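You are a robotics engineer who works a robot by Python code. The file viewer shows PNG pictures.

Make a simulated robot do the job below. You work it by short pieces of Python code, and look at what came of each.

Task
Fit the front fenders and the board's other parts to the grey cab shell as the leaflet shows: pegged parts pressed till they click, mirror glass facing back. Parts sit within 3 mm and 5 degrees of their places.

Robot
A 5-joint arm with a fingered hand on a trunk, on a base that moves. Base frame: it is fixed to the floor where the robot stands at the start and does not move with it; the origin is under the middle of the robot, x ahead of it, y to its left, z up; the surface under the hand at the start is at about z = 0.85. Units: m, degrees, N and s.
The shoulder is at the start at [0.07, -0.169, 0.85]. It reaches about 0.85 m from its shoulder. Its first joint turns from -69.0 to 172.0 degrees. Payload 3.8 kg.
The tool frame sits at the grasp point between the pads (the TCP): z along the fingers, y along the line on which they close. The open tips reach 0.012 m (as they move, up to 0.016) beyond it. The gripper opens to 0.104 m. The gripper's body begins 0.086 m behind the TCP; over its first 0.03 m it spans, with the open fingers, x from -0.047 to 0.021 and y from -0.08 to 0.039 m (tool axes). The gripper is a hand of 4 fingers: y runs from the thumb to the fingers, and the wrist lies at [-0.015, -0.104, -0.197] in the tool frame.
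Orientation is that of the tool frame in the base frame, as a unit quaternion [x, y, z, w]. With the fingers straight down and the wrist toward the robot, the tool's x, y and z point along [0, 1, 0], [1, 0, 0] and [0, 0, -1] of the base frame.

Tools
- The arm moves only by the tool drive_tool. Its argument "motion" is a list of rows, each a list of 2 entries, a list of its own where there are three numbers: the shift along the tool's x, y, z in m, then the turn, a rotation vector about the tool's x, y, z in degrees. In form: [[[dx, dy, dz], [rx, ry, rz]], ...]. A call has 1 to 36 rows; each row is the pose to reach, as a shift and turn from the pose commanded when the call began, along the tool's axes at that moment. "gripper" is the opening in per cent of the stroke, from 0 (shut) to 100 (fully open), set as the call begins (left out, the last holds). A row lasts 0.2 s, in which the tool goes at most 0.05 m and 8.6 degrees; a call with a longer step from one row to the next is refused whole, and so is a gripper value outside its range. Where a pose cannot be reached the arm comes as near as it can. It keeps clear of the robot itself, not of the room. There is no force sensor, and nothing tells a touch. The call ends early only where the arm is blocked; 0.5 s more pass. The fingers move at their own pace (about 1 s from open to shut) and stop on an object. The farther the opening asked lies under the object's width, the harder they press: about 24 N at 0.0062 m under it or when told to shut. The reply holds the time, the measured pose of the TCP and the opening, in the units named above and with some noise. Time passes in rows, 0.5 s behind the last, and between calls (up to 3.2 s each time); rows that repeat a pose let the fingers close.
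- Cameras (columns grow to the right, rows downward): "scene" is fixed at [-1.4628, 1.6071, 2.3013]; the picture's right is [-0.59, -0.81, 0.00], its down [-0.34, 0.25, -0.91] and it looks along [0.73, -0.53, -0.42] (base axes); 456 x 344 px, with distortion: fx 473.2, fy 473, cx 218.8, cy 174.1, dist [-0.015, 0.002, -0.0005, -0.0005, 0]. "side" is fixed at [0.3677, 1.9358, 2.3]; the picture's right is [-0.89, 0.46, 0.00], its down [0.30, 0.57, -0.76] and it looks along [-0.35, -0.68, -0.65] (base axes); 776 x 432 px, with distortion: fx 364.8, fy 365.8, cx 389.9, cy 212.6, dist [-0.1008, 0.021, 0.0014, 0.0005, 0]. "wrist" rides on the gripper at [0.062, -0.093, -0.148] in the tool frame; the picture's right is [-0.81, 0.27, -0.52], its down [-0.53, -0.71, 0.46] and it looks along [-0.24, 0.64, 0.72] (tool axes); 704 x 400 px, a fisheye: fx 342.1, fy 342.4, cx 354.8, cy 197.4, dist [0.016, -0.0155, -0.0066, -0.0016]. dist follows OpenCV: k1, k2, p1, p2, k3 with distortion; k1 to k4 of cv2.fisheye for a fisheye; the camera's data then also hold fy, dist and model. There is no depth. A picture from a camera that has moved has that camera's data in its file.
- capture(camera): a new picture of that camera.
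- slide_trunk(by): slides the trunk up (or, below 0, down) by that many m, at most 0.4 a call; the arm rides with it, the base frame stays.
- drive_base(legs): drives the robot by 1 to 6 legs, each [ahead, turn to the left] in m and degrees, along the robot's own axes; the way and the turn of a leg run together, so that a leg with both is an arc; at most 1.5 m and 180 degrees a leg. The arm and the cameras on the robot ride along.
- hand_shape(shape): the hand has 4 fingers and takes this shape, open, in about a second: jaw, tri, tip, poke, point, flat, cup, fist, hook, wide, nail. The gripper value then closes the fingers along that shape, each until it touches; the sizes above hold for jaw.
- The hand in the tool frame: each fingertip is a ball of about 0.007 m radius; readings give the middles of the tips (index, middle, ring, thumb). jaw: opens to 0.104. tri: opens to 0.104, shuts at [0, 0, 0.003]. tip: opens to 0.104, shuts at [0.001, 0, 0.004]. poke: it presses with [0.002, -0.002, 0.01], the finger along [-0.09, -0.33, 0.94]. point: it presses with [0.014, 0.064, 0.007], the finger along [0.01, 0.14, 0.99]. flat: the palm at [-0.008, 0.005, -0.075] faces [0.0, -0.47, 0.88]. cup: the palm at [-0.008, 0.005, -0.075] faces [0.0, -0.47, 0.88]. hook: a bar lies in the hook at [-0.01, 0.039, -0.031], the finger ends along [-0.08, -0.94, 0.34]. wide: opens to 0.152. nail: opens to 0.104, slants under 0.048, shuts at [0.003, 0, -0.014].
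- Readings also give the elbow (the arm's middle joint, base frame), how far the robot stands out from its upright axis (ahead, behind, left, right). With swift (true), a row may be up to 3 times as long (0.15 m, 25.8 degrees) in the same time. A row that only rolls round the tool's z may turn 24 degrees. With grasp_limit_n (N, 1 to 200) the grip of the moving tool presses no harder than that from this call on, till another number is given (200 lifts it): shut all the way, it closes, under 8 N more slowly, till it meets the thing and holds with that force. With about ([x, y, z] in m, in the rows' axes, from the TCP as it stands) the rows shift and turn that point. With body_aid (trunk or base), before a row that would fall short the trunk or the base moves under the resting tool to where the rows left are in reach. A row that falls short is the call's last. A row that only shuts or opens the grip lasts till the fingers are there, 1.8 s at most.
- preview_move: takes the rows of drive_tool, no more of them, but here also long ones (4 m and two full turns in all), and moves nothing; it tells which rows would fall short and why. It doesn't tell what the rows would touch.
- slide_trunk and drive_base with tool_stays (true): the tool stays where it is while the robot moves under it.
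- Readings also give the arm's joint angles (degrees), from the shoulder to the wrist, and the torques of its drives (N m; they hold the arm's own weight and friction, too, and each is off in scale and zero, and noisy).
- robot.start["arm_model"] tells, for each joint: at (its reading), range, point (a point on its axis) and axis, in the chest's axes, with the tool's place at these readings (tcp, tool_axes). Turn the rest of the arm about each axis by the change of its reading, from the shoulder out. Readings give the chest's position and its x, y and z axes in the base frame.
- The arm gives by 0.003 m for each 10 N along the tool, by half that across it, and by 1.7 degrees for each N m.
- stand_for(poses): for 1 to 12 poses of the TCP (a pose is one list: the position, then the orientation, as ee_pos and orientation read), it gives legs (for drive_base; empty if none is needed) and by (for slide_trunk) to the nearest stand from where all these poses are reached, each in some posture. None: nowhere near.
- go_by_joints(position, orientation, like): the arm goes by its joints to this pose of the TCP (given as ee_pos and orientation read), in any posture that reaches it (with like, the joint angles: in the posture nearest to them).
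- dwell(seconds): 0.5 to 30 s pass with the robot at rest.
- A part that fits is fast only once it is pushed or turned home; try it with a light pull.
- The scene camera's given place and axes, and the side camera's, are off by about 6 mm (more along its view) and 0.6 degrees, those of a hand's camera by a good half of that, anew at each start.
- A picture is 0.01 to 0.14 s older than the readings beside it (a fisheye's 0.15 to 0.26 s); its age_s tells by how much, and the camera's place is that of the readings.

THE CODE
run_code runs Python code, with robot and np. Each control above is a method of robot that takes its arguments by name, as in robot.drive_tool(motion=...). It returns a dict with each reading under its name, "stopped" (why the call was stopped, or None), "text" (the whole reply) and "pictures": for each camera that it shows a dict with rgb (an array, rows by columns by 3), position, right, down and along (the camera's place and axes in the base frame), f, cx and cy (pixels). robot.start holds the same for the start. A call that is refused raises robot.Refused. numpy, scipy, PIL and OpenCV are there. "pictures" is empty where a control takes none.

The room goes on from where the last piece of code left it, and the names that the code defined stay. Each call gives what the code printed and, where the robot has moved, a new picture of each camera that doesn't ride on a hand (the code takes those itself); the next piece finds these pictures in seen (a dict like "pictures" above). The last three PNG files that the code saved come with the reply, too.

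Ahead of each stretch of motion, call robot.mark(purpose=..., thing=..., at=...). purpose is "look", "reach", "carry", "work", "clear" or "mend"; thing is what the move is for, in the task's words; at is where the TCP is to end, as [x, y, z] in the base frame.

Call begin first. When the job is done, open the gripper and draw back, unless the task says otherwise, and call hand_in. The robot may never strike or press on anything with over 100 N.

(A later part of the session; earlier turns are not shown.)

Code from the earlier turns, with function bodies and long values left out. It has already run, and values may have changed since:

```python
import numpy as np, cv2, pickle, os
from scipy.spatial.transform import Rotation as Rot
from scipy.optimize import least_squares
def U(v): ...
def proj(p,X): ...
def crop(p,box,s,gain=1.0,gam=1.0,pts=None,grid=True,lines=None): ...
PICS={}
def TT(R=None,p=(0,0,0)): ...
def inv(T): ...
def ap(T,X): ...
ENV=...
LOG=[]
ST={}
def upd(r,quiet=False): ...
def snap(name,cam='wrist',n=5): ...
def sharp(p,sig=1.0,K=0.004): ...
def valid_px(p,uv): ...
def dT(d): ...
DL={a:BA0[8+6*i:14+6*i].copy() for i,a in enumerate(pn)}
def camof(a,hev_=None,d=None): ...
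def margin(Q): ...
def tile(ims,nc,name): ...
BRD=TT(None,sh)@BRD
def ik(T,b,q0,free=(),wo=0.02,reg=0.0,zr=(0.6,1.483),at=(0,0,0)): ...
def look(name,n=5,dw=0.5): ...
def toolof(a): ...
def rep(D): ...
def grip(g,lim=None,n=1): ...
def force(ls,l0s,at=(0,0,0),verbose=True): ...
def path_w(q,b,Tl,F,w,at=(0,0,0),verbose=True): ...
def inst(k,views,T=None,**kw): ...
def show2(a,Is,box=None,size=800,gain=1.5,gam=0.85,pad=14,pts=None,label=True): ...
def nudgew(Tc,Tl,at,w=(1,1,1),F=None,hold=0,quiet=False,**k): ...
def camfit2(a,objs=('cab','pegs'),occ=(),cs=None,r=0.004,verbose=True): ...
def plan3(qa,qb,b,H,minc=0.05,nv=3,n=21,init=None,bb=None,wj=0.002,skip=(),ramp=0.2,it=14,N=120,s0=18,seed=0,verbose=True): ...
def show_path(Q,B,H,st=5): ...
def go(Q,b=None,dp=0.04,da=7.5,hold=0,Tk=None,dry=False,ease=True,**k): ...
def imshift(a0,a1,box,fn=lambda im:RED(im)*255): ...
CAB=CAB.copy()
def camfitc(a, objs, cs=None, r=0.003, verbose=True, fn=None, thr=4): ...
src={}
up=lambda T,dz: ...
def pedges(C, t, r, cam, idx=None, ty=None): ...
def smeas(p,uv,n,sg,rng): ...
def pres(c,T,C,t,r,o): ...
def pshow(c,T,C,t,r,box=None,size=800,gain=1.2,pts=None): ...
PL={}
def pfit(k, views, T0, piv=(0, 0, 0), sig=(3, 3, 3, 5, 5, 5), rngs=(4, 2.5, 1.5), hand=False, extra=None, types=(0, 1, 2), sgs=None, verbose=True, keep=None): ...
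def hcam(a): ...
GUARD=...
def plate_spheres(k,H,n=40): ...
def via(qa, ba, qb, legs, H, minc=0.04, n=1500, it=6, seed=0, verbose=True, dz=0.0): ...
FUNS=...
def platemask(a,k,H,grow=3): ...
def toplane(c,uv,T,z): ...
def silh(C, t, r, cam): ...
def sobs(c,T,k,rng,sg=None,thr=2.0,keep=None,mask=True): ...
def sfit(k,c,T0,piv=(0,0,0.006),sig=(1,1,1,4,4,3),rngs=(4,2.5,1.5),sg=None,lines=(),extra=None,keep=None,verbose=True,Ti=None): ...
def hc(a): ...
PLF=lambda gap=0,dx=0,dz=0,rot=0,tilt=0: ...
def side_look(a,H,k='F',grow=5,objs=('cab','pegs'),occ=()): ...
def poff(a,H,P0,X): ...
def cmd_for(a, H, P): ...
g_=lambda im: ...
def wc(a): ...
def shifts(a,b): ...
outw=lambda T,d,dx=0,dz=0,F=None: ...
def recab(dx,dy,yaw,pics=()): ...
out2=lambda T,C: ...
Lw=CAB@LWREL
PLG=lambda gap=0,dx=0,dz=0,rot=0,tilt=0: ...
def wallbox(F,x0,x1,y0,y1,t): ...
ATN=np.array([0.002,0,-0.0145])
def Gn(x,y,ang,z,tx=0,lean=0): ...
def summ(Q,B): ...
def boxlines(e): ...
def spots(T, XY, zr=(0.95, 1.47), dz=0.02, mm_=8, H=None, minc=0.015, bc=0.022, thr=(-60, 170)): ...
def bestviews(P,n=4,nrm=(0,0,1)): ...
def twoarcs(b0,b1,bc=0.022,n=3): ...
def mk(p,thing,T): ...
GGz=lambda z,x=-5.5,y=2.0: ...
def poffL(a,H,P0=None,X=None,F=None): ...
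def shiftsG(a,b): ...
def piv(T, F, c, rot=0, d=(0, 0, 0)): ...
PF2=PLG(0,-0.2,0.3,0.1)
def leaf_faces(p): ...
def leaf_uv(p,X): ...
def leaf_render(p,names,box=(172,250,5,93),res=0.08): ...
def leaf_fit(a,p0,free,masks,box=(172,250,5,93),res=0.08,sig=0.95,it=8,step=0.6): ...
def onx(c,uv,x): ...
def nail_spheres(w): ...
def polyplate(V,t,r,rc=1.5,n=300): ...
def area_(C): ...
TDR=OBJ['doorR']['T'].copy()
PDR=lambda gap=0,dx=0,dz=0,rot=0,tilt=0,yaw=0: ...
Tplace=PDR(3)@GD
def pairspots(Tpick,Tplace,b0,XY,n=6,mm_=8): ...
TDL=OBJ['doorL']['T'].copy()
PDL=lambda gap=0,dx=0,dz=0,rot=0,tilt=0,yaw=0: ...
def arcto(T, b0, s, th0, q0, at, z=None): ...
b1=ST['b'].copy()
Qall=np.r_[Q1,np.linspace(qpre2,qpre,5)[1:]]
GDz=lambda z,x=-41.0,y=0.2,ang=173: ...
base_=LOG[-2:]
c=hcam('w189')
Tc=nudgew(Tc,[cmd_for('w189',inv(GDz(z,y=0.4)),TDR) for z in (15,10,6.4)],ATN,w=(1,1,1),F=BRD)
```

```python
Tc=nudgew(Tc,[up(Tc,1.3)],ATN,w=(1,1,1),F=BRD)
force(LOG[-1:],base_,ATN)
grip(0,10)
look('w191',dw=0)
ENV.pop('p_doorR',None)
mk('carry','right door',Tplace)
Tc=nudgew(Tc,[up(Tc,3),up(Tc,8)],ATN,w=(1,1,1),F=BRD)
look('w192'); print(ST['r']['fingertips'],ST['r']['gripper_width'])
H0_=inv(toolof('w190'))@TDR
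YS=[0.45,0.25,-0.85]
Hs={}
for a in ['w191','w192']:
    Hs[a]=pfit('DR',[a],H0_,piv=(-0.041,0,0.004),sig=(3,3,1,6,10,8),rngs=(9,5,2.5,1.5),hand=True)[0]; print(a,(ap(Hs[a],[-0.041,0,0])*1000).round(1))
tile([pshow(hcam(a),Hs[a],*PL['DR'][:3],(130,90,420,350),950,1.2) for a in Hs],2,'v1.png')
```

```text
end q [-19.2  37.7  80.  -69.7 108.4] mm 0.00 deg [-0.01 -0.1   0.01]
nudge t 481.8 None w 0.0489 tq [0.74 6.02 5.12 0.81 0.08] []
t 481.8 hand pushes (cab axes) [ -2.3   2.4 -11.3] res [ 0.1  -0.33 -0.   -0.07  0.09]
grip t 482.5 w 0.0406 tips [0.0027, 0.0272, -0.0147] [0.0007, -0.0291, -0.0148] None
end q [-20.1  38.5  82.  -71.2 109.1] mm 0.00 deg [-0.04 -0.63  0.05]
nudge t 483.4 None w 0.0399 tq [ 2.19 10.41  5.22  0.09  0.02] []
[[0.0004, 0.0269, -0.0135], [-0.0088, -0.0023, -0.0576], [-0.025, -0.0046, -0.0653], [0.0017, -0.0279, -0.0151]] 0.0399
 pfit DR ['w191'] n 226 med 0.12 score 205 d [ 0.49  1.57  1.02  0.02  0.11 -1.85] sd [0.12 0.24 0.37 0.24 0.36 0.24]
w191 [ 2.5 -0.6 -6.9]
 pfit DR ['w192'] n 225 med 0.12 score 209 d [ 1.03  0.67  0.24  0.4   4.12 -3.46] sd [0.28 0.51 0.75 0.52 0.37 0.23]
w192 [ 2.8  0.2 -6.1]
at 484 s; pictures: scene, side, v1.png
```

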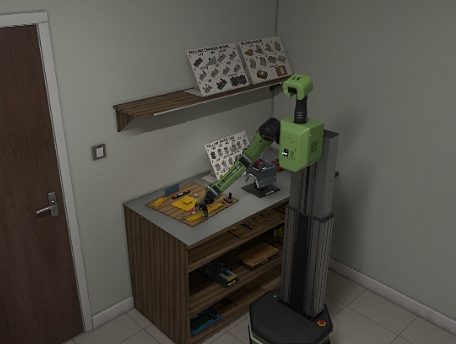

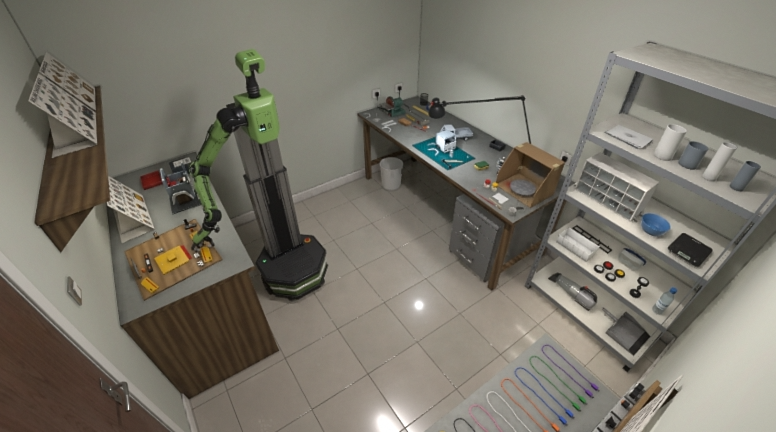

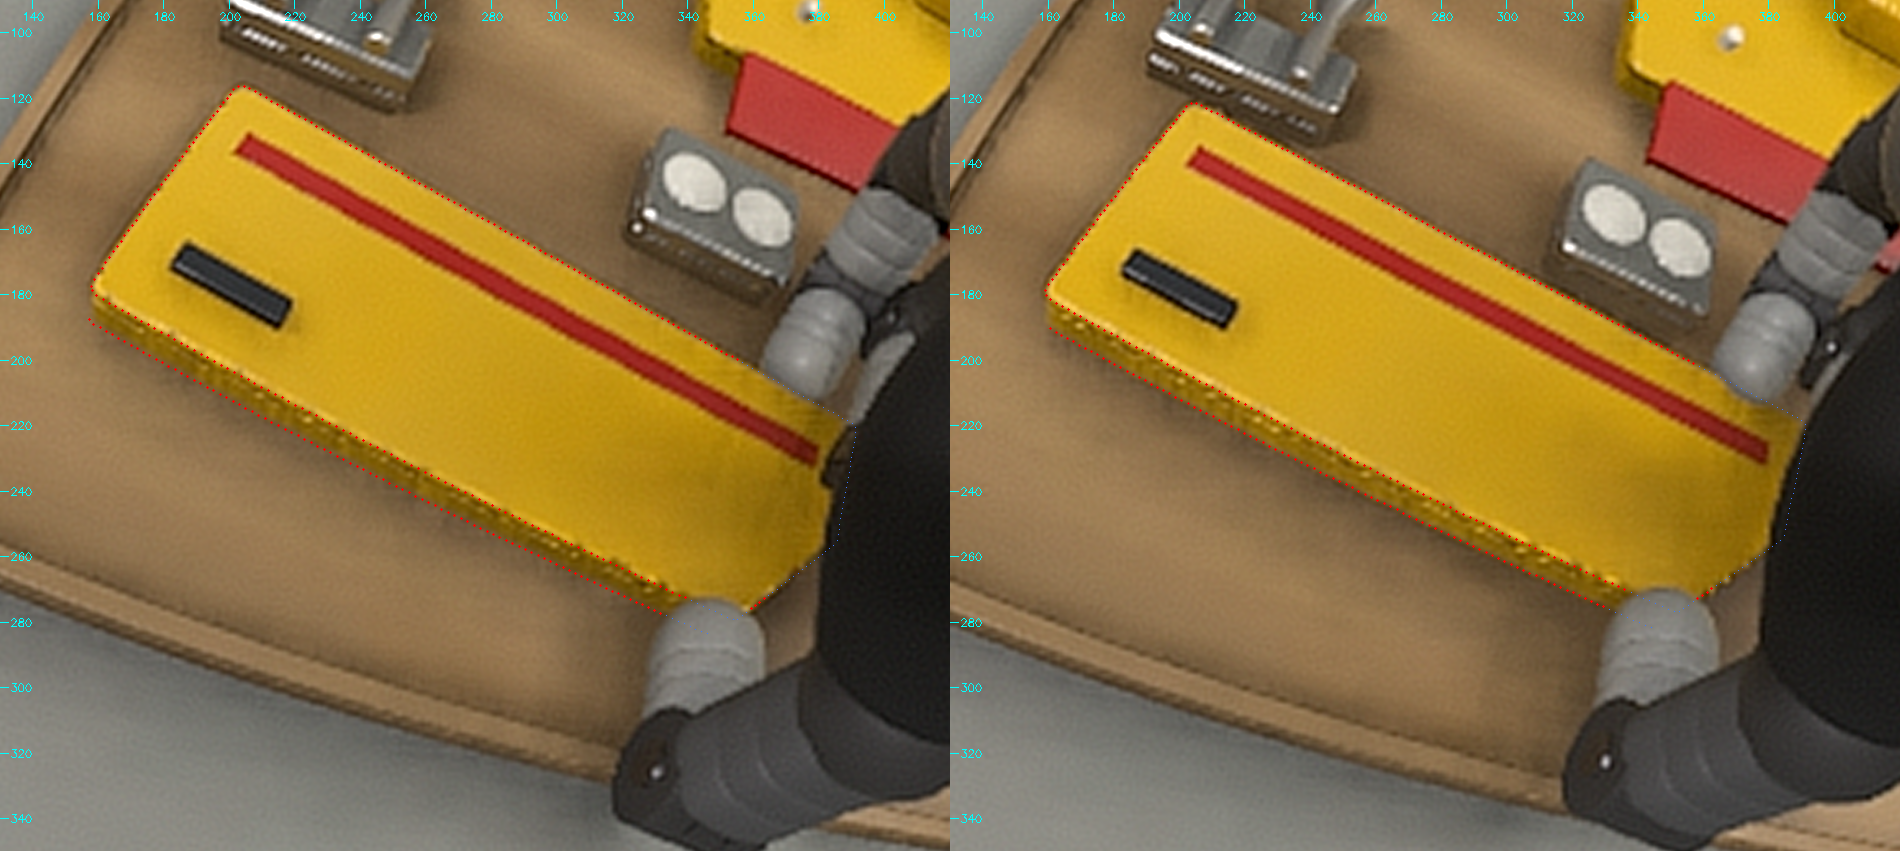

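```python
grip(0,22)
Tc=nudgew(Tc,[up(Tc,4),up(Tc,8)],ATN,w=(1,1,1),F=BRD)
look('w193'); print(ST['r']['fingertips'],ST['r']['gripper_width'])
for a in ['w193']:
    Hs[a]=pfit('DR',[a],Hs['w192'],piv=(-0.041,0,0.004),sig=(3,3,1,6,10,8),rngs=(9,5,2.5,1.5),hand=True)[0]; print(a,(ap(Hs[a],[-0.041,0,0])*1000).round(1))
for a in ['w192','w193']: print('heights',(ap(inv(TDR)@toolof(a)@Hs[a],np.array([[-41,0,0],[58,22,0],[58,-22,0]])/1000)[:,2]*1000).round(1))
tile([pshow(hcam(a),Hs[a],*PL['DR'][:3],(130,90,420,350),950,1.2) for a in ('w192','w193')],2,'v1.png')
```

```text
grip t 484.6 w 0.0377 tips [0.0022, 0.0261, -0.0137] [0.0022, -0.0268, -0.0155] None
end q [-21.   39.2  84.1 -72.7 109.8] mm 0.00 deg [-0.04 -0.64  0.06]
nudge t 485.3 None w 0.0372 tq [ 1.51 10.47  5.02 -0.01  0.02] []
[[0.0016, 0.0272, -0.0139], [-0.0088, -0.0017, -0.0591], [-0.0255, -0.0032, -0.066], [0.0022, -0.0268, -0.0155]] 0.0372
 pfit DR ['w193'] n 222 med 0.14 score 203 d [ 0.06  0.22  0.32 -0.12  0.31 -0.24] sd [0.47 0.66 0.95 0.7  0.41 0.27]
w193 [ 2.9  0.  -6.4]
heights [ 7.8 -0.1  0.4]
heights [14.6  6.7  7.7]
at 486 s; pictures: scene, side, v1.png
```

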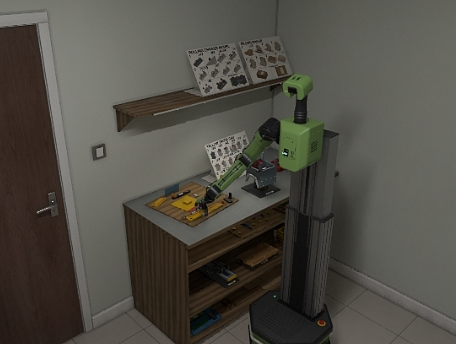

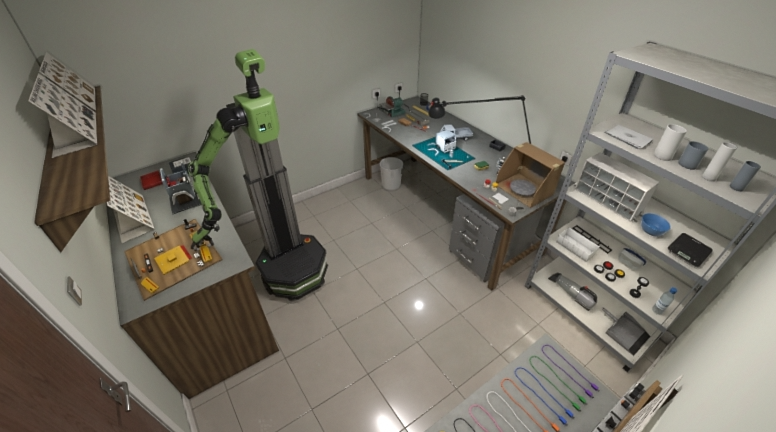

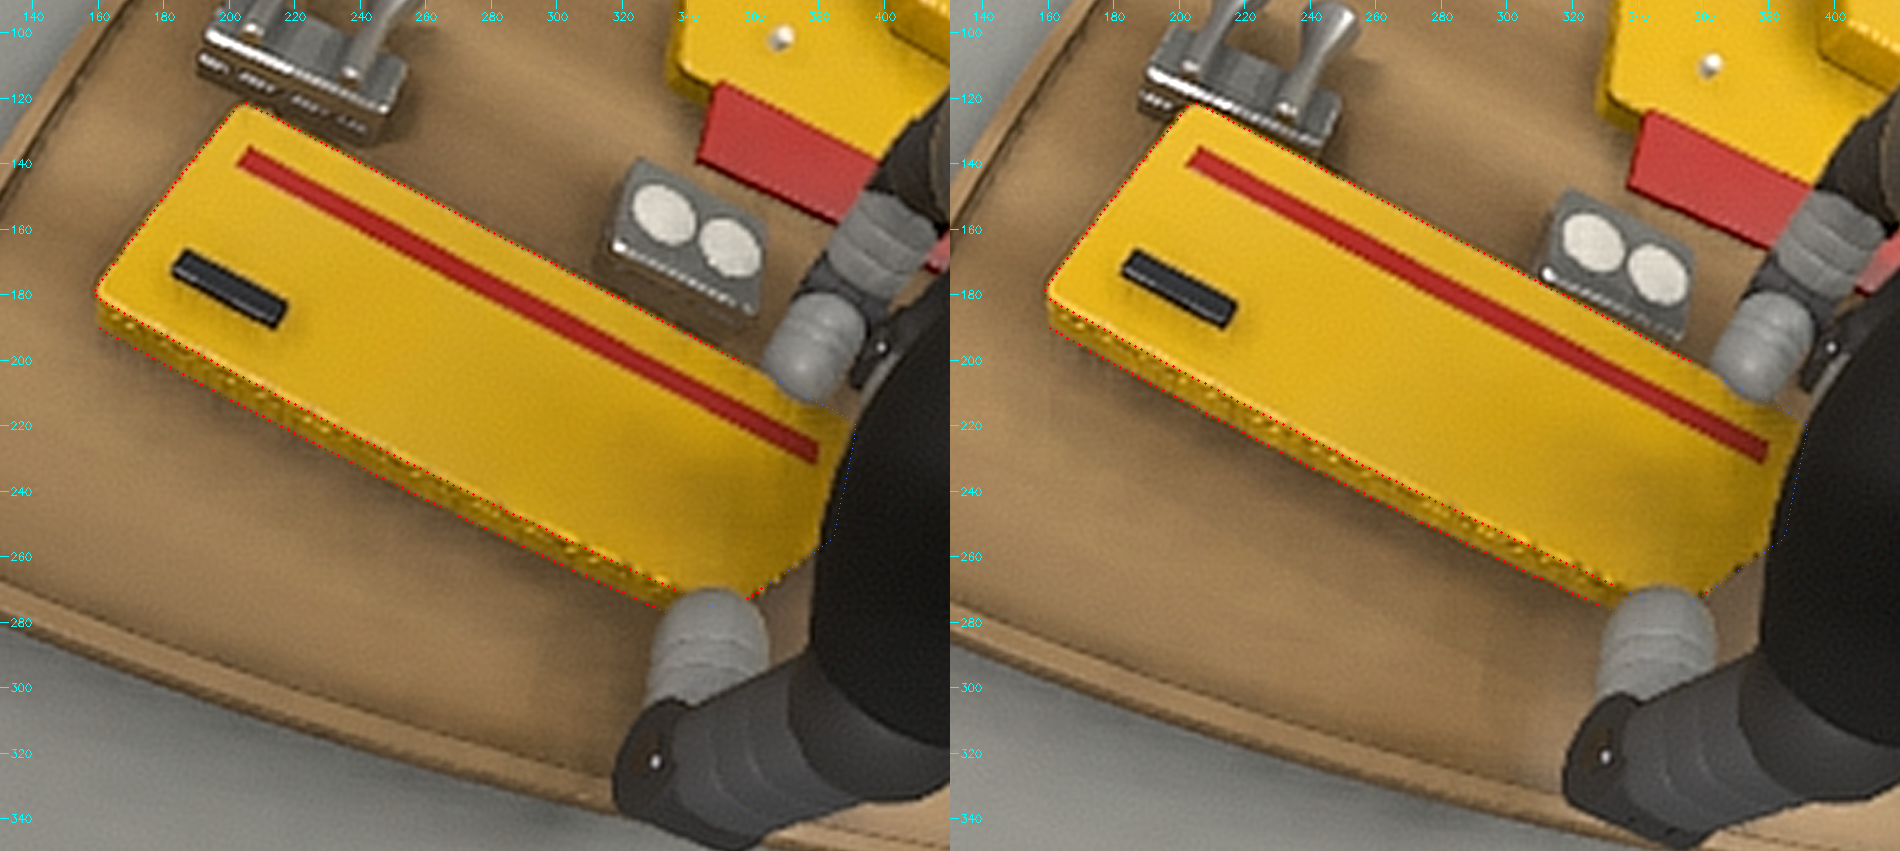

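```python
look('w194',dw=1.5)
print(imshift('w193','w194',(155,115,230,195),fn=lambda im:im[...,0]-im[...,2]),imshift('w193','w194',(178,160,222,195),fn=g_),imshift('w193','w194',(355,215,383,238),fn=lambda im:im[...,1]))
HD=pfit('DR',['w194'],Hs['w193'],piv=(-0.041,0,0.004),sig=(1,1,0.5,3,5,4),hand=True)[0]
HMD=np.array([-0.005,0.0015,0]); ATd=ap(HD,HMD); HND=np.r_[nail_spheres(0.04),plate_spheres('DR',HD)]
b1=ST['b'].copy(); Tplace=PDR(4)@inv(HD)
for z in (1.3,1.27,1.24,1.2):
    qL,bL,d_,a_=ik(Tplace,[b1[0],b1[1],20,z],[-55,106,70,75,-127],free=[2],at=ATd); print(qL.round(0),bL,round(d_,2),round(a_,2),margin(qL))
```

```text
(array([-0., -0.]), 1.0) (array([-0., -0.]), 1.0) (array([-0., -0.]), 1.0)
 pfit DR ['w194'] n 222 med 0.13 score 205 d [-0.11  0.08  0.11  0.1  -0.09  0.06] sd [0.3  0.34 0.48 0.41 0.38 0.25]
[ -54.  101.   74.   67. -130.] [ 0.1763 -0.0842 20.3652  1.3   ] 0.0 0.0 [11.736]
[ -51.  106.   77.   67. -127.] [ 0.1763 -0.0842 16.6811  1.27  ] 0.0 0.0 [14.7668]
[ -48.  110.   79.   67. -124.] [ 0.1763 -0.0842 13.8141  1.24  ] 0.0 0.0 [17.9293]
[ -44.  114.   80.   69. -120.] [ 0.1763 -0.0842 10.9718  1.2   ] 0.0 0.0 [22.2852]
at 487 s; pictures: scene, side
```

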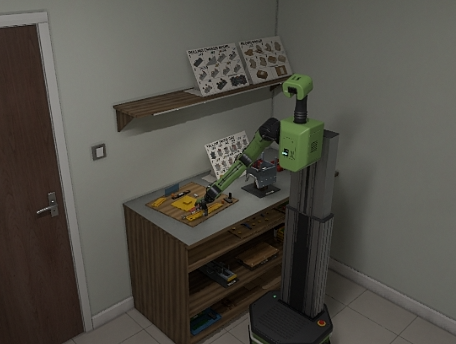

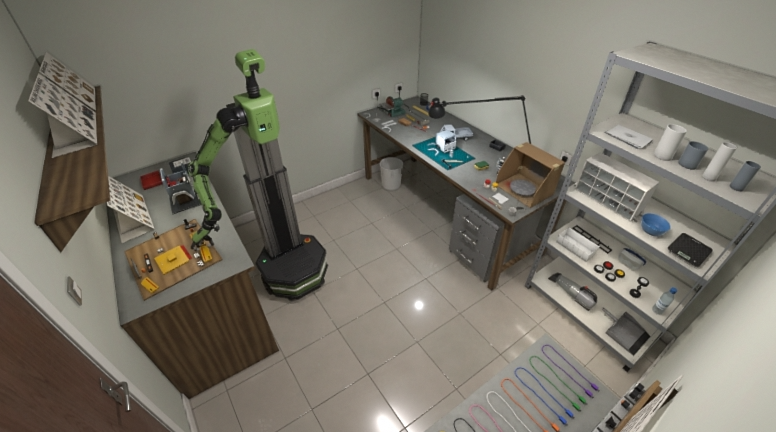

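```python
qL,bL,d_,a_=ik(Tplace,[b1[0],b1[1],19,1.29],[-53,103,75,67,-129],free=[2],at=ATd); print(qL,bL)
legs=[[0,round(float(bL[2]-b1[2]),2)]]
Qin=path_w(qL,bL,[PDR(g)@inv(HD) for g in (10,25,45,70)],CAB,(1,3,1),at=ATd)[::-1]
Qup=path_w(ik(Tc,b1,ST['q'],at=ATN)[0],b1,[up(Tc,d) for d in (10,25,45)],BRD,(1,1,1),at=ATN)
qv,bv=via(Qup[-1],b1,Qin[0],legs,HND,minc=0.06,dz=bL[3]-b1[3])
Q1=plan3(Qup[-1],qv,b1,HND,minc=0.05); Qall=np.r_[Qup,Q1[1:]]; show_path(Qall,b1,HND,6)
Q2=plan3(qv,Qin[0],bL,HND,minc=0.05); show_path(Q2,bL,HND,6)
```

```text
[ -53.2713  103.0584   74.7653   66.4802 -128.9631] [ 0.1763 -0.0842 19.0318  1.29  ]
end q [ -56.2  102.    63.    73.8 -130.5] mm 0.01 deg [-3.4  -0.03 -2.41]
end q [-25.5  43.9  94.8 -80.6 113.8] mm 0.00 deg [-0.19 -3.92  0.38]
via cost 1.15 [-39.  90.  59.  72. -72.] clear 0.062 tcp [0.644 0.442 1.203] [ 0.766 -0.468  1.037]
plan cost 0.88 len 0.37 (direct 0.35) minclear 0.030 mid 0.074 margin 22 self 0.136
[[-21.     39.     84.    -73.    110.      0.655   0.256   0.865  -0.005]
 [-30.     49.     99.    -69.    101.      0.652   0.282   0.927   0.052]
 [-38.     61.     99.    -42.     73.      0.648   0.324   0.954   0.076]
 [-42.     71.     93.    -14.     45.      0.648   0.36    0.98    0.08 ]
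 [-44.     79.     85.     13.     16.      0.649   0.393   1.015   0.083]
 [-44.     84.     75.     38.    -13.      0.646   0.418   1.066   0.103]
 [-41.     86.     67.     57.    -41.      0.643   0.431   1.127   0.158]
 [-39.     89.     60.     70.    -67.      0.643   0.44    1.192   0.132]]
len 0.41 {'bench': 0.0133, 'board': 0.0067, 'p_panel': 0.0226, 'p_hl1': 0.0121, 'p_roof': 0.0352, 'p_horn': -0.0051} self 0.127 margin 22
plan cost 0.24 len 0.10 (direct 0.09) minclear 0.041 mid 0.067 margin 10 self 0.186
[[ -39.      90.      59.      72.     -72.       0.766   -0.468    1.037    0.072]
 [ -41.      91.      59.      72.     -80.       0.759   -0.463    1.033    0.07 ]
 [ -45.      94.      60.      73.     -89.       0.749   -0.454    1.032    0.067]
 [ -48.      97.      59.      74.     -98.       0.738   -0.448    1.028    0.069]
 [ -51.      98.      59.      75.    -107.       0.728   -0.446    1.021    0.072]
 [ -53.      99.      59.      74.    -116.       0.719   -0.445    1.012    0.073]
 [ -55.     100.      61.      73.    -124.       0.708   -0.434    1.006    0.062]]
len 0.10 {'c_brkR': 0.0406} self 0.186 margin 10
at 487 s; pictures: none, as the robot has not moved
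```

```python
Tc=go(Qall,b1,Tk=Tc,da=7.5)
look('w195',dw=0); print(imshift('w194','w195',(178,160,222,195),fn=g_),imshift('w194','w195',(355,215,383,238),fn=lambda im:im[...,1]))
tile([pshow(hcam('w195'),HD,*PL['DR'][:3],(130,90,420,350),800,1.2)],1,'v1.png')
```

```text
Traceback (most recent call last):
  File "code450", line 1, in <module>
    Tc=go(Qall,b1,Tk=Tc,da=7.5)
AssertionError: 37
at 487 s; pictures: none, as the robot has not moved
```

```python
Tc=go(Qall,b1,Tk=Tc,da=8.1)
look('w195',dw=0); print(imshift('w194','w195',(178,160,222,195),fn=g_),imshift('w194','w195',(355,215,383,238),fn=lambda im:im[...,1]))
tile([pshow(hcam('w195'),HD,*PL['DR'][:3],(130,90,420,350),800,1.2)],1,'v1.png')
```

```text
Traceback (most recent call last):
  File "code451", line 1, in <module>
    Tc=go(Qall,b1,Tk=Tc,da=8.1)
RuntimeError: would fall short: row 25 (row 25: the arm can't take that pose from this posture; short by 0.013 m and 353.0 degrees; another posture of the arm reaches the last pose; with body_aid the robot looks for a place from which the rows are in reach)
at 487 s; pictures: scene, side
```

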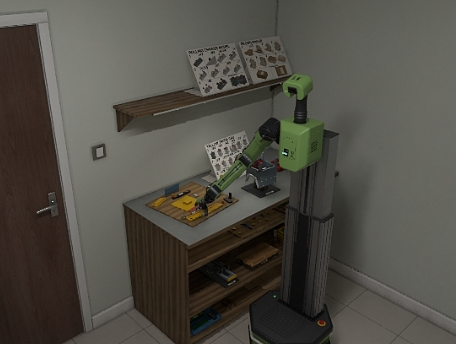

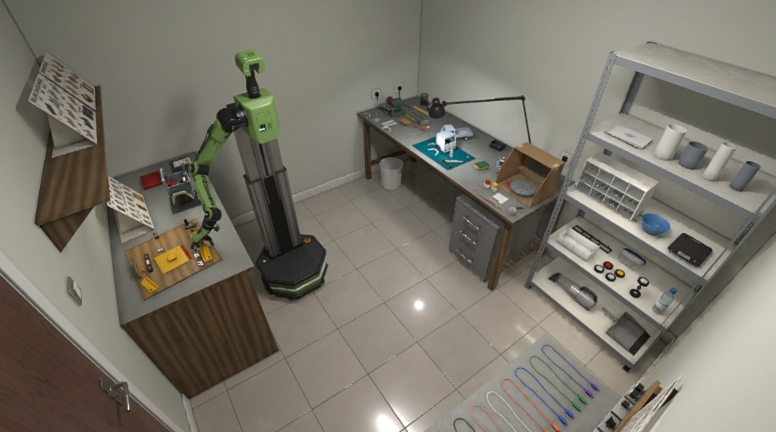

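```python
def unwrap_rows(rows):
    out=[]; prev=np.zeros(3)
    for d,r in rows:
        r=np.array(r,float); n=np.linalg.norm(r)
        if n>1: r=min([r,r*(1-360/n)],key=lambda v:np.linalg.norm(v-prev))
        prev=r; out.append([list(d),[round(float(x),3) for x in r]])
    return out
s_=src['go'][1].replace("rows=[rel(Tk,T) for T in P]+[rel(Tk,P[-1])]*hold","rows=unwrap_rows([rel(Tk,T) for T in P]+[rel(Tk,P[-1])]*hold)"); exec(s_); FUNS['go']=go
if 'go' in GUARD: GUARD['go']=go
Tc=go(Qall,b1,Tk=Tc,da=8.1)
look('w195',dw=0); print(imshift('w194','w195',(178,160,222,195),fn=g_),imshift('w194','w195',(355,215,383,238),fn=lambda im:im[...,1]))
tile([pshow(hcam('w195'),HD,*PL['DR'][:3],(130,90,420,350),800,1.2)],1,'v1.png')
```

```text
rows 35 t 494.7 None q [-38.3  89.6  59.   71.8 -71.5] w 0.0371 tq [ 5.59 13.72  0.62  0.61  0.01] err [-1.13  0.28  0.  ] []
(array([ 1. , -1.8]), 0.94) (array([-2.1, -1.2]), 0.95)
at 495 s; pictures: scene, side, v1.png
```

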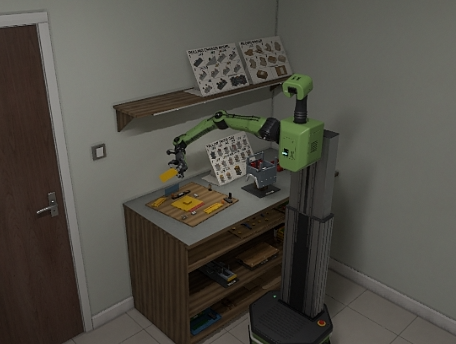

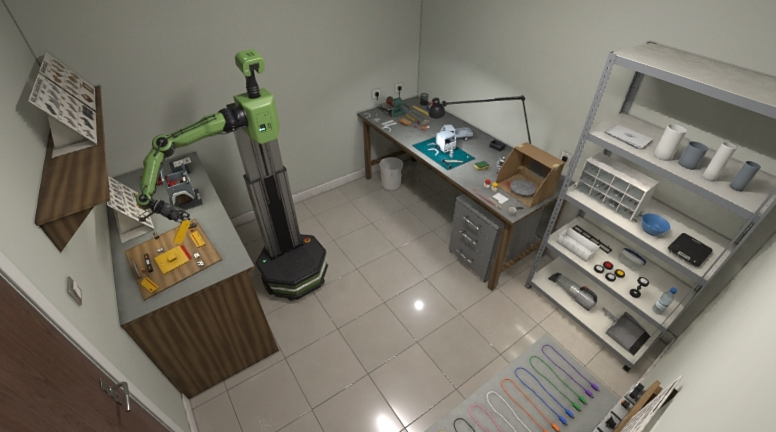

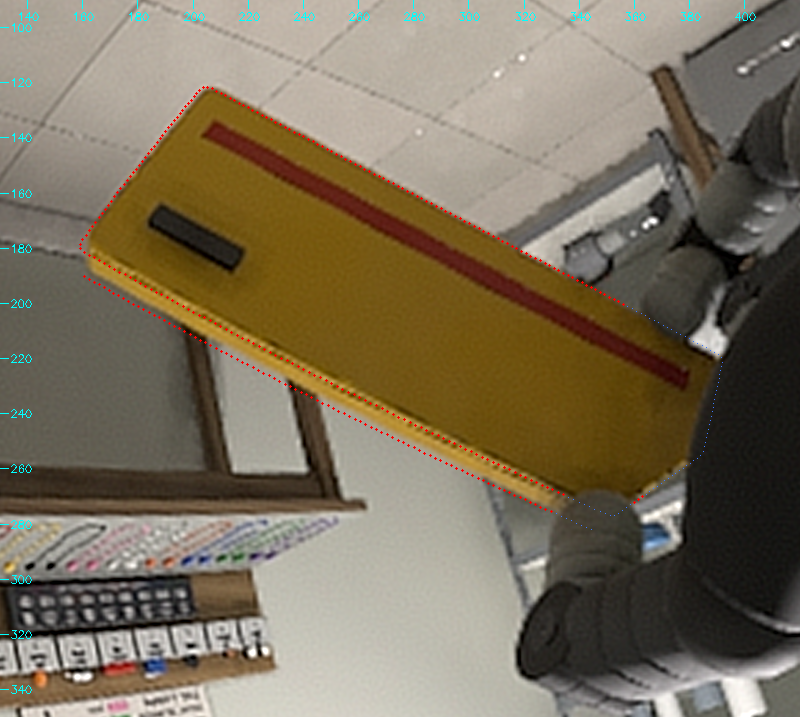

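```python
upd(robot.drive_base(legs=legs))
snap('sdD',cam='side',n=25); snap('scD',cam='scene',n=25); TDs=ST['T']@HD
qL,bL,d_,a_=ik(Tplace,ST['b'],qL,free=[3],at=ATd); print(qL,bL)
upd(robot.slide_trunk(by=round(float(bL[3]-ST['b'][3]),4)))
look('w196',dw=0)
ims=[]
for a in ('sdD','scD'):
    u=proj(PICS[a],TDs[:3,3][None])[0].astype(int); ims.append(crop(PICS[a],(u[0]-20,u[1]-20,u[0]+20,u[1]+20),16,1.5,0.9,grid=False))
ims.append(pshow(hcam('w196'),HD,*PL['DR'][:3],(130,90,420,350),640,1.2)); tile(ims,3,'v1.png')
```

```text
t 498.8 stop None tcp [0.7541, -0.4869, 1.2034] q [-38.3  89.6  58.9  71.9 -71.4] b [ 0.1767 -0.084  17.3134  1.4576] w 0.037 tq [ 5.04 14.29  0.16  0.63  0.02]
[ -51.8845  105.2765   76.057    66.5404 -127.5797] [ 0.1767 -0.084  17.3134  1.2762]
t 501.4 stop None tcp [0.7543, -0.4876, 1.0239] q [-38.2  89.6  58.9  71.8 -71.4] b [ 0.1747 -0.0848 17.3622  1.276 ] w 0.0374 tq [ 4.6  13.46  0.66  0.56 -0.06]
at 501 s; pictures: scene, side, v1.png
```

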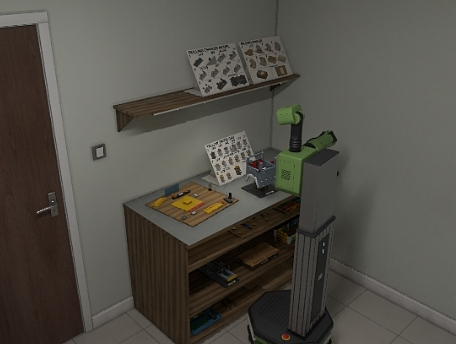

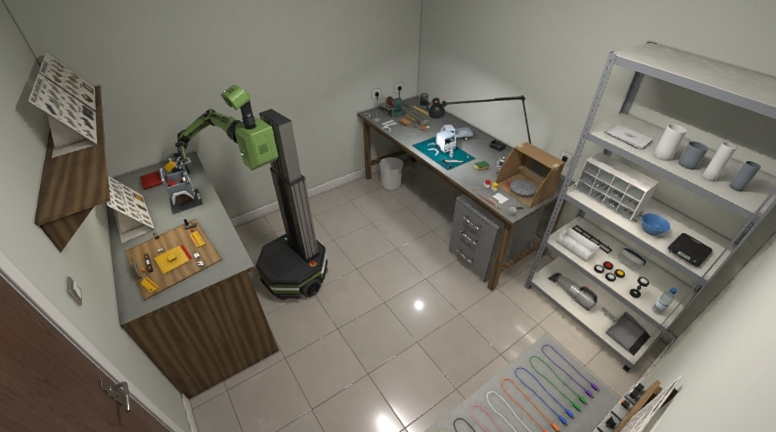

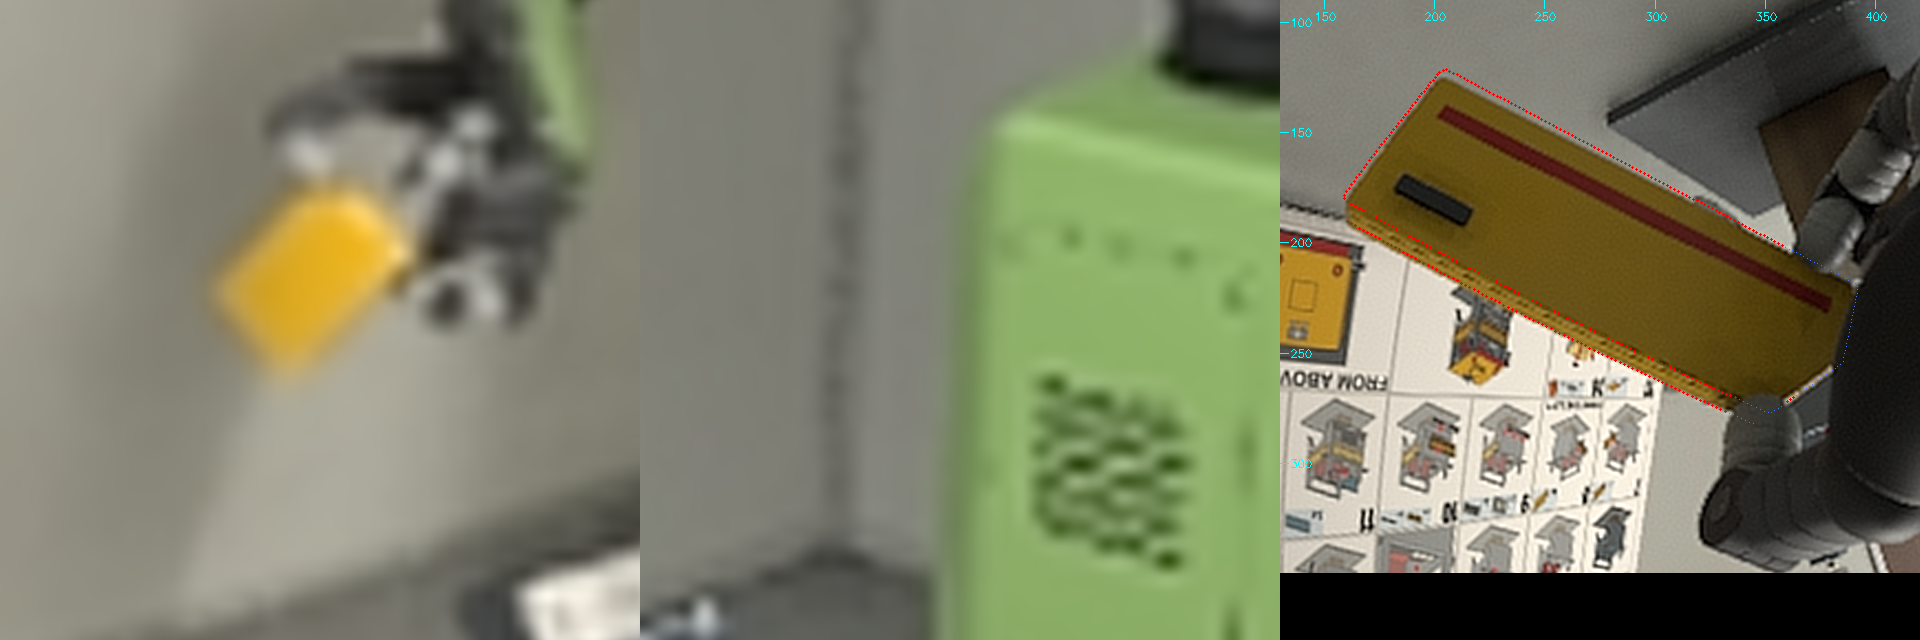

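```python
code='''
MK=globals().get('MK',{}); SGO=globals().get('SGO',{})
def rectm(x0,x1,y0,y1,z,sg,sp=1.2,m=0.8):
    P=[];N=[]
    for a,b_,n in (((x0,y0),(x1,y0),(0,-1)),((x1,y0),(x1,y1),(1,0)),((x1,y1),(x0,y1),(0,1)),((x0,y1),(x0,y0),(-1,0))):
        a,b_=np.array(a,float),np.array(b_,float); L=np.linalg.norm(b_-a); k=max(int((L-2*m)/(sp if L>12 else 0.5)),2)
        for u in np.linspace(m/L,1-m/L,k): P.append([*(a+(b_-a)*u),z]); N.append([*n,0])
    return np.array(P),np.array(N,float),np.array(sg,float)
def discm(x,y,r,z,sg,n=40):
    a=np.linspace(0,2*np.pi,n,endpoint=False); N=np.c_[np.cos(a),np.sin(a),0*a]; return N*r+[x,y,z],N,np.array(sg,float)
def mobs(c,T,M,rng,thr=2.0):
    P,N,sg=M; uv=proj(c,ap(T,P/1000)); tg=proj(c,ap(T,(P+np.c_[-N[:,1],N[:,0],0*N[:,0]]*0.1)/1000))-uv; tg/=np.linalg.norm(tg,axis=1)[:,None]; n=np.c_[-tg[:,1],tg[:,0]]
    n*=np.sign(((proj(c,ap(T,(P+N*0.1)/1000))-uv)*n).sum(1))[:,None]; ok=valid_px(c,uv)
    if ok.sum()==0: return None
    d,g=smeas(c,uv[ok],n[ok],np.tile(sg,(ok.sum(),1)),rng); k=g>max(thr,0.35*np.median(g))
    return dict(P=P[ok][k]/1000,n=n[ok][k],uv=(uv[ok]+d[:,None]*n[ok])[k],w=np.sqrt(np.minimum(g[k],10)/10))
def gfit(k,c,T0,piv=(0,0,0.004),sig=(1,1,1,4,4,3),rngs=(4,2.5,1.5),sg=None,extra=None,keep=None,verbose=True,Ti=None,dil=0.3,tag=''):
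    C,t,r,_=PL[k]; A=TT(None,piv); sig=np.array(sig,float); fr=np.where(sig>0)[0]; nf=len(fr); Ms=MK.get(k,[]); x=np.zeros(nf+1+len(Ms)); sg=SGO.get(k) if sg is None else (None if sg is False else sg)
    def un(x):
        d=np.zeros(6); d[fr]=x[:nf]; return T0@A@dT(d*np.r_[[1e-3]*3,[np.pi/180]*3])@inv(A)
    if Ti is not None:
        D=inv(T0@A)@Ti@A; x[:nf]=np.r_[D[:3,3]*1000,np.degrees(Rot.from_matrix(D[:3,:3]).as_rotvec())][fr]
    for rng in rngs:
        T=un(x); o=sobs(c,T,k,rng,sg,keep=keep); Os=[mobs(c,T,M,rng) for M in Ms]
        def f(x):
            T=un(x); return np.r_[pres(c,T,C,t,r,o)+x[nf]*o['w'],*[(((proj(c,ap(T,m['P']))-m['uv'])*m['n']).sum(1)+x[nf+1+i])*m['w'] for i,m in enumerate(Os) if m],x[:nf]/sig[fr]*0.6,x[nf:]/dil*0.6,extra(T) if extra else []]
        s=least_squares(f,x,loss='soft_l1',f_scale=0.35,max_nfev=15); x=s.x
    m=len(o['w']); m2=sum(len(q['w']) for q in Os if q); sd=np.sqrt(np.diag(np.linalg.inv(s.jac.T@s.jac)))*0.6
    if verbose: print(' gfit',tag,'n',m,m2,'med %.2f %.2f'%(np.median(np.abs(s.fun[:m])),np.median(np.abs(s.fun[m:m+m2])) if m2 else 0),'d',x[:nf].round(2),'dil',x[nf:].round(2),'sd',sd[:nf].round(2))
    return un(x)
def gshow(k,c,T,box=None,size=900,gain=1.6,pts=None):
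    C,t,r,_=PL[k]; cam=ap(inv(T),c['position'])*1000; P=np.r_[pedges(C,t,r,cam,*silh(C,t,r,cam))[0],*[M[0][::2] for M in MK.get(k,[])]]; uv=proj(c,ap(T,P/1000)); ok=valid_px(c,uv)
    if box is None:
        u=np.clip(uv[ok],0,[704,400]); box=tuple(int(v) for v in np.r_[u.min(0)-25,u.max(0)+25])
    s=(size+0.01)/max(box[2]-box[0],box[3]-box[1]); im=crop(sharp(c),box,s,gain,0.85,pts=pts)
    for (u,v),kk in zip((uv-box[:2])*s,ok): cv2.circle(im,(int(round(u)),int(round(v))),1 if kk else 0,(0,255,255) if kk else (60,120,255),-1)
    return im
'''
open('lib23.py','w').write(code); exec(code)
for k in ('DR','DL'): MK[k]=[rectm(-51.6,51.6,-13.8,-9.15,8.35,[0.1,0.9,-0.2])]; SGO[k]=[-0.55,-0.25,0.85]
for a in ('w188','w189','w190'): gfit('DR',wc(a),TDR,sig=(3,3,3,5,5,5),tag=a)
H_=HD
for a in ('w191','w194','w195','w196'):
    H_=gfit('DR',hc(a),HD,piv=(-0.041,0,0.004),sig=(3,3,3,8,15,8),rngs=(9,6,4,2.5,1.5),tag=a); Hs[a]=H_; print('    ',(ap(H_,[-0.041,0,0])*1000).round(2))
tile([gshow('DR',hc(a),Hs[a],(140,100,410,300),950,g) for a,g in (('w194',1.1),('w196',2.0))],2,'v1.png')
```

```text
gfit w188 n 255 180 med 0.15 0.13 d [-0.76 -0.22 -0.32  2.65 -0.08  0.06] dil [0.36 0.14] sd [0.12 0.18 0.25 0.6  0.29 0.21]
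 gfit w189 n 245 169 med 0.14 0.10 d [ 0.31 -0.17 -0.29  2.35 -0.13 -0.11] dil [0.4  0.17] sd [0.12 0.19 0.27 0.6  0.29 0.21]
 gfit w190 n 233 162 med 0.14 0.10 d [-0.75 -0.33 -0.51  2.71 -0.26  0.2 ] dil [0.57 0.23] sd [0.14 0.21 0.3  0.63 0.27 0.2 ]
 gfit w191 n 228 162 med 0.17 0.14 d [-0.61 -0.48 -0.94  2.18 -4.59  2.1 ] dil [0.5  0.19] sd [0.13 0.27 0.35 0.59 0.28 0.22]
     [ 2.44  0.26 -5.62]
 gfit w194 n 227 163 med 0.16 0.15 d [ 0.23 -0.66 -0.91  0.33 -0.08  0.01] dil [0.02 0.03] sd [0.18 0.28 0.38 0.57 0.31 0.22]
     [ 2.98  0.55 -5.59]
 gfit w195 n 226 162 med 0.19 0.13 d [-0.18 -0.08  0.08  1.23  0.08 -0.7 ] dil [-0.54  0.13] sd [0.19 0.29 0.39 0.62 0.32 0.23]
     [ 2.61 -0.07 -6.62]
 gfit w196 n 229 162 med 0.18 0.14 d [-0.28 -0.6  -0.96  2.04  0.29  0.72] dil [-0.29  0.19] sd [0.23 0.29 0.41 0.71 0.31 0.23]
     [ 2.44  0.4  -5.59]
at 501 s; pictures: v1.png
```

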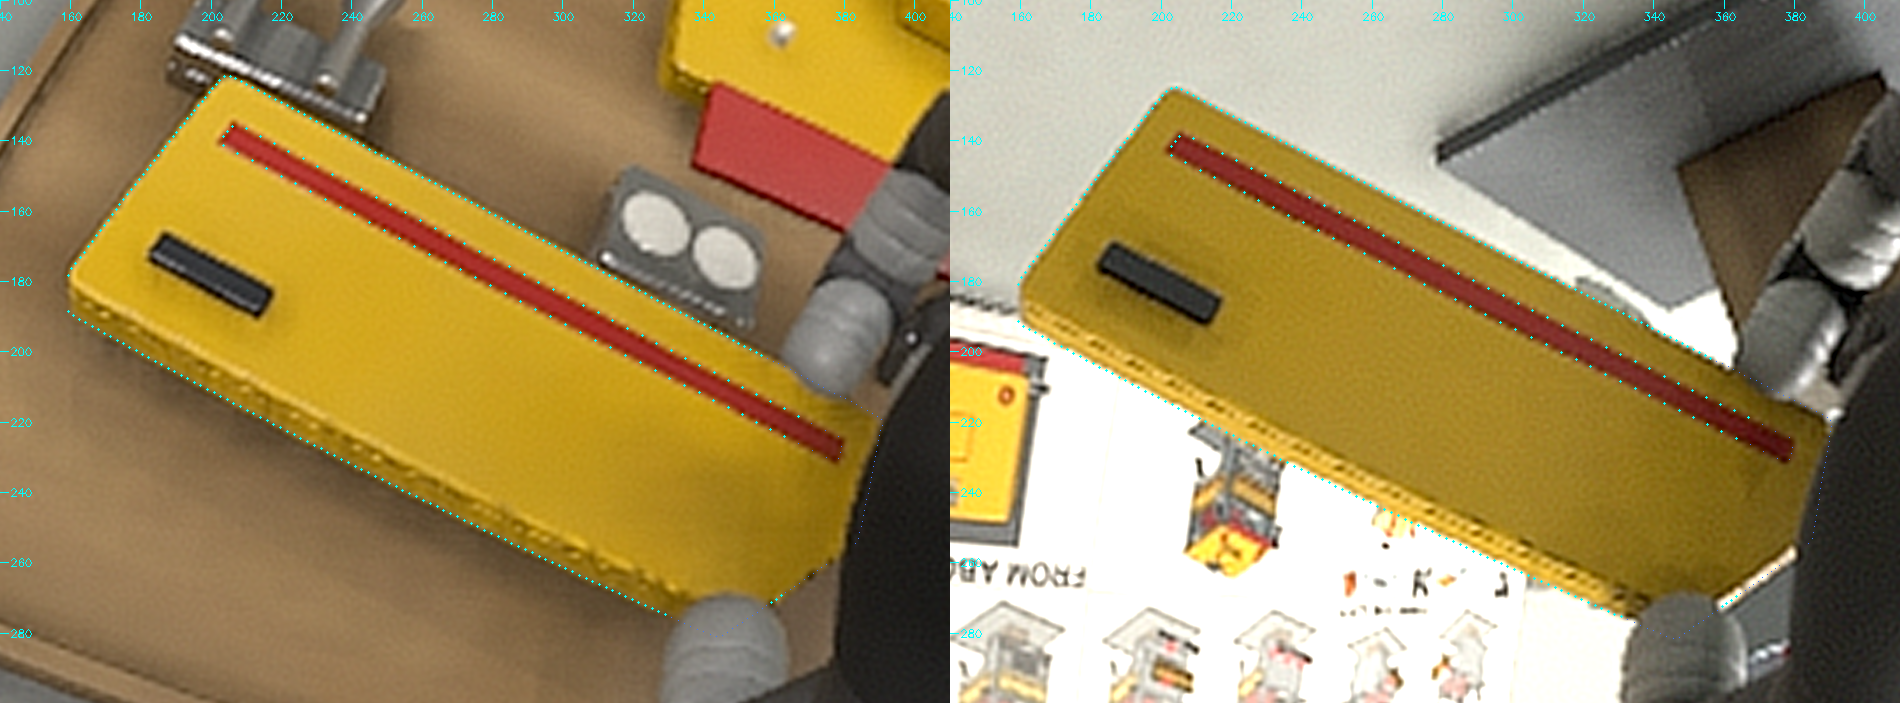

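```python
def setdoor(p):
    V=[(-p['l'],-p['h']),(p['l'],-p['h']),(p['l'],p['h']),(p['cx'],p['h']),(-p['l'],p['cy'])]; C,_,_=polyplate(V,p['t'],p['r'],rc=2.0)
    if np.sign(area_(C))!=np.sign(area_(PL['F'][0])): C=C[::-1].copy()
    PL['DR']=(C,p['t'],p['r'],PL['F'][3]); PL['DL']=((C*[-1,1])[::-1].copy(),p['t'],p['r'],PL['F'][3])
    for k in ('DR','DL'): MK[k]=[rectm(-p['sx'],p['sx'],p['s0'],p['s1'],p['t']+p['sz'],[0.1,0.9,-0.2])]
pd_=dict(l=58.1,h=21.94,cx=-43.5,cy=1.6,t=8.2,r=1.0,sx=51.6,s0=-13.8,s1=-9.15,sz=0.15); setdoor(pd_)
def calib(setter,p0,free,views,sgp):
    # views: (key, camera, T); each view keeps its own in-plane shift, turn and edge dilation
    p=dict(p0); V=np.zeros((len(views),6))
    for rng in (2.5,1.5,1.2):
        setter(p); Ts=[T@dT(np.r_[v[:2]/1000,v[5]/1000,0,0,np.radians(v[2])]) for (k,c,T),v in zip(views,V)]
        Ob=[(sobs(c,T,k,rng,SGO.get(k)),[ (lambda m,M:m and dict(m,i=np.array([np.argmin(np.linalg.norm(M[0]/1000-x,axis=1)) for x in m['P']])))(mobs(c,T,M,rng),M) for M in MK[k]]) for (k,c,_),T in zip(views,Ts)]
        def f(x):
            q=dict(p0); q.update(zip(free,x[:len(free)])); setter(q); R=[(x[:len(free)]-[p0[n] for n in free])/sgp]
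            for (k,c,T),v,(o,Os) in zip(views,x[len(free):].reshape(-1,6),Ob):
                T=T@dT(np.r_[v[:2]/1000,v[5]/1000,0,0,np.radians(v[2])]); R.append(pres(c,T,*PL[k][:3],o)+v[3]*o['w']); R.append(v[3:6]/[0.08,0.08,0.3])
                for M,m in zip(MK[k],Os):
                    if m: R.append((((proj(c,ap(T,M[0][np.minimum(m['i'],len(M[0])-1)]/1000))-m['uv'])*m['n']).sum(1)+v[4])*m['w'])
            return np.concatenate(R)
        s=least_squares(f,np.r_[[p[n] for n in free],V.ravel()],loss='soft_l1',f_scale=0.35,max_nfev=12); p.update(zip(free,s.x[:len(free)])); V=s.x[len(free):].reshape(-1,6)
    setter(p); print({n:round(float(p[n]),2) for n in free},'med %.2f'%np.median(np.abs(s.fun))); print(V.round(2)); return p
look_ok=[('DR',wc(a),TDR) for a in ('w188','w189','w190','w52','w51')]+[('DL',wc(a),TDL) for a in ('w13','w26')]
pd1=calib(setdoor,pd_,['l','h','cx','cy','t','r','s0','s1','sz'],look_ok,np.array([1,1,1,1,0.5,1,1,1,0.5]))
for a in ('w188','w190'): gfit('DR',wc(a),TDR,sig=(3,3,3,5,5,5),tag=a)
for a in ('w191','w194','w195','w196'):
    H_=gfit('DR',hc(a),HD,piv=(-0.041,0,0.004),sig=(3,3,3,8,15,8),rngs=(9,6,4,2.5,1.5),tag=a); Hs[a]=H_; print('    ',(ap(H_,[-0.041,0,0])*1000).round(2))
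```

```text
{'l': 57.57, 'h': 21.43, 'cx': -43.77, 'cy': 1.72, 't': 7.95, 'r': 0.19, 's0': -14.25, 's1': -9.59, 'sz': -0.43} med 0.17
[[-0.34  0.71  0.01  0.   -0.01  0.85]
 [ 0.72  0.81 -0.19  0.02  0.01  0.98]
 [-0.28  0.76  0.01  0.02  0.02  0.81]
 [-0.05  0.34 -0.04 -0.41  0.11  1.63]
 [-0.53 -0.19  0.   -0.46  0.01  3.4 ]
 [ 0.5   0.48 -0.13  0.09 -0.01 -0.13]
 [ 1.15  0.58 -0.11  0.32 -0.02 -1.35]]
 gfit w188 n 255 180 med 0.16 0.15 d [-0.29  0.72  0.88  0.05  0.25 -0.15] dil [ 0.01 -0.  ] sd [0.1  0.14 0.22 0.54 0.29 0.19]
 gfit w190 n 233 161 med 0.14 0.09 d [-0.24  0.78  0.85 -0.09  0.2  -0.15] dil [-0.01  0.04] sd [0.1  0.17 0.25 0.47 0.27 0.19]
 gfit w191 n 229 162 med 0.18 0.13 d [-0.36  0.85  0.7  -0.51 -4.28  1.73] dil [-0.05  0.02] sd [0.12 0.25 0.34 0.53 0.28 0.21]
     [ 2.74 -0.89 -7.24]
 gfit w194 n 227 163 med 0.17 0.10 d [ 0.23  0.49  0.52 -1.3  -0.06 -0.04] dil [-0.2  -0.08] sd [0.15 0.27 0.38 0.55 0.3  0.21]
     [ 3.04 -0.48 -7.02]
 gfit w195 n 224 161 med 0.18 0.14 d [-0.07  1.52  2.2  -0.81  0.54 -0.99] dil [-0.98 -0.02] sd [0.19 0.29 0.4  0.58 0.32 0.23]
     [ 2.79 -1.52 -8.73]
 gfit w196 n 226 161 med 0.17 0.15 d [-0.47  1.09  1.35  0.82  0.42  0.61] dil [-0.63  0.1 ] sd [0.19 0.29 0.41 0.61 0.3  0.22]
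     [ 2.34 -1.18 -7.92]
at 501 s; pictures: none, as the robot has not moved
```

```python
pd1=calib(setdoor,dict(pd_,l=58.0),['h','cx','cy','r','s0','s1','sx'],look_ok[:3],np.array([1,1,1,1,1,1,1]))
for a in ('w188','w190'): gfit('DR',wc(a),TDR,sig=(3,3,3,5,5,5),tag=a)
for a in ('w191','w194','w195','w196'):
    H_=gfit('DR',hc(a),HD,piv=(-0.041,0,0.004),sig=(3,3,3,8,15,8),rngs=(9,6,4,2.5,1.5),tag=a); Hs[a]=H_; print('    ',(ap(H_,[-0.041,0,0])*1000).round(2))
print((ap(inv(toolof('w190'))@TDR,[-0.041,0,0])*1000).round(2))
```

```text
{'h': 21.64, 'cx': -43.92, 'cy': 1.94, 'r': 0.74, 's0': -13.71, 's1': -9.04, 'sx': 51.86} med 0.14
[[-0.49  0.04  0.01 -0.01 -0.03 -0.17]
 [ 0.51  0.2  -0.2   0.01  0.01  0.07]
 [-0.49  0.19  0.02 -0.    0.02 -0.01]]
 gfit w188 n 256 182 med 0.14 0.14 d [-0.52 -0.06 -0.27  0.4   0.01  0.01] dil [ 0.1  -0.03] sd [0.1  0.15 0.22 0.58 0.28 0.19]
 gfit w190 n 232 163 med 0.15 0.11 d [-0.52  0.16 -0.04  0.26  0.02 -0.  ] dil [0.1  0.06] sd [0.1  0.17 0.24 0.51 0.28 0.2 ]
 gfit w191 n 228 163 med 0.16 0.13 d [-0.42  0.14 -0.3  -0.26 -4.28  1.74] dil [0.02 0.02] sd [0.11 0.25 0.33 0.53 0.28 0.21]
     [ 2.64 -0.19 -6.24]
 gfit w194 n 227 164 med 0.14 0.11 d [ 0.13 -0.17 -0.32 -0.8   0.01 -0.05] dil [-0.08 -0.08] sd [0.15 0.27 0.37 0.55 0.29 0.2 ]
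     [ 2.91  0.15 -6.19]
 gfit w195 n 224 163 med 0.18 0.16 d [-0.2   0.71  1.06 -0.2   0.41 -0.92] dil [-0.78  0.02] sd [0.2  0.3  0.42 0.63 0.33 0.23]
     [ 2.61 -0.75 -7.61]
 gfit w196 n 226 163 med 0.17 0.14 d [-0.52  0.17  0.07  1.18  0.36  0.67] dil [-0.44  0.12] sd [0.19 0.28 0.4  0.62 0.31 0.22]
     [ 2.24 -0.29 -6.64]
[ 2.18  1.01 -5.84]
at 501 s; pictures: none, as the robot has not moved
```

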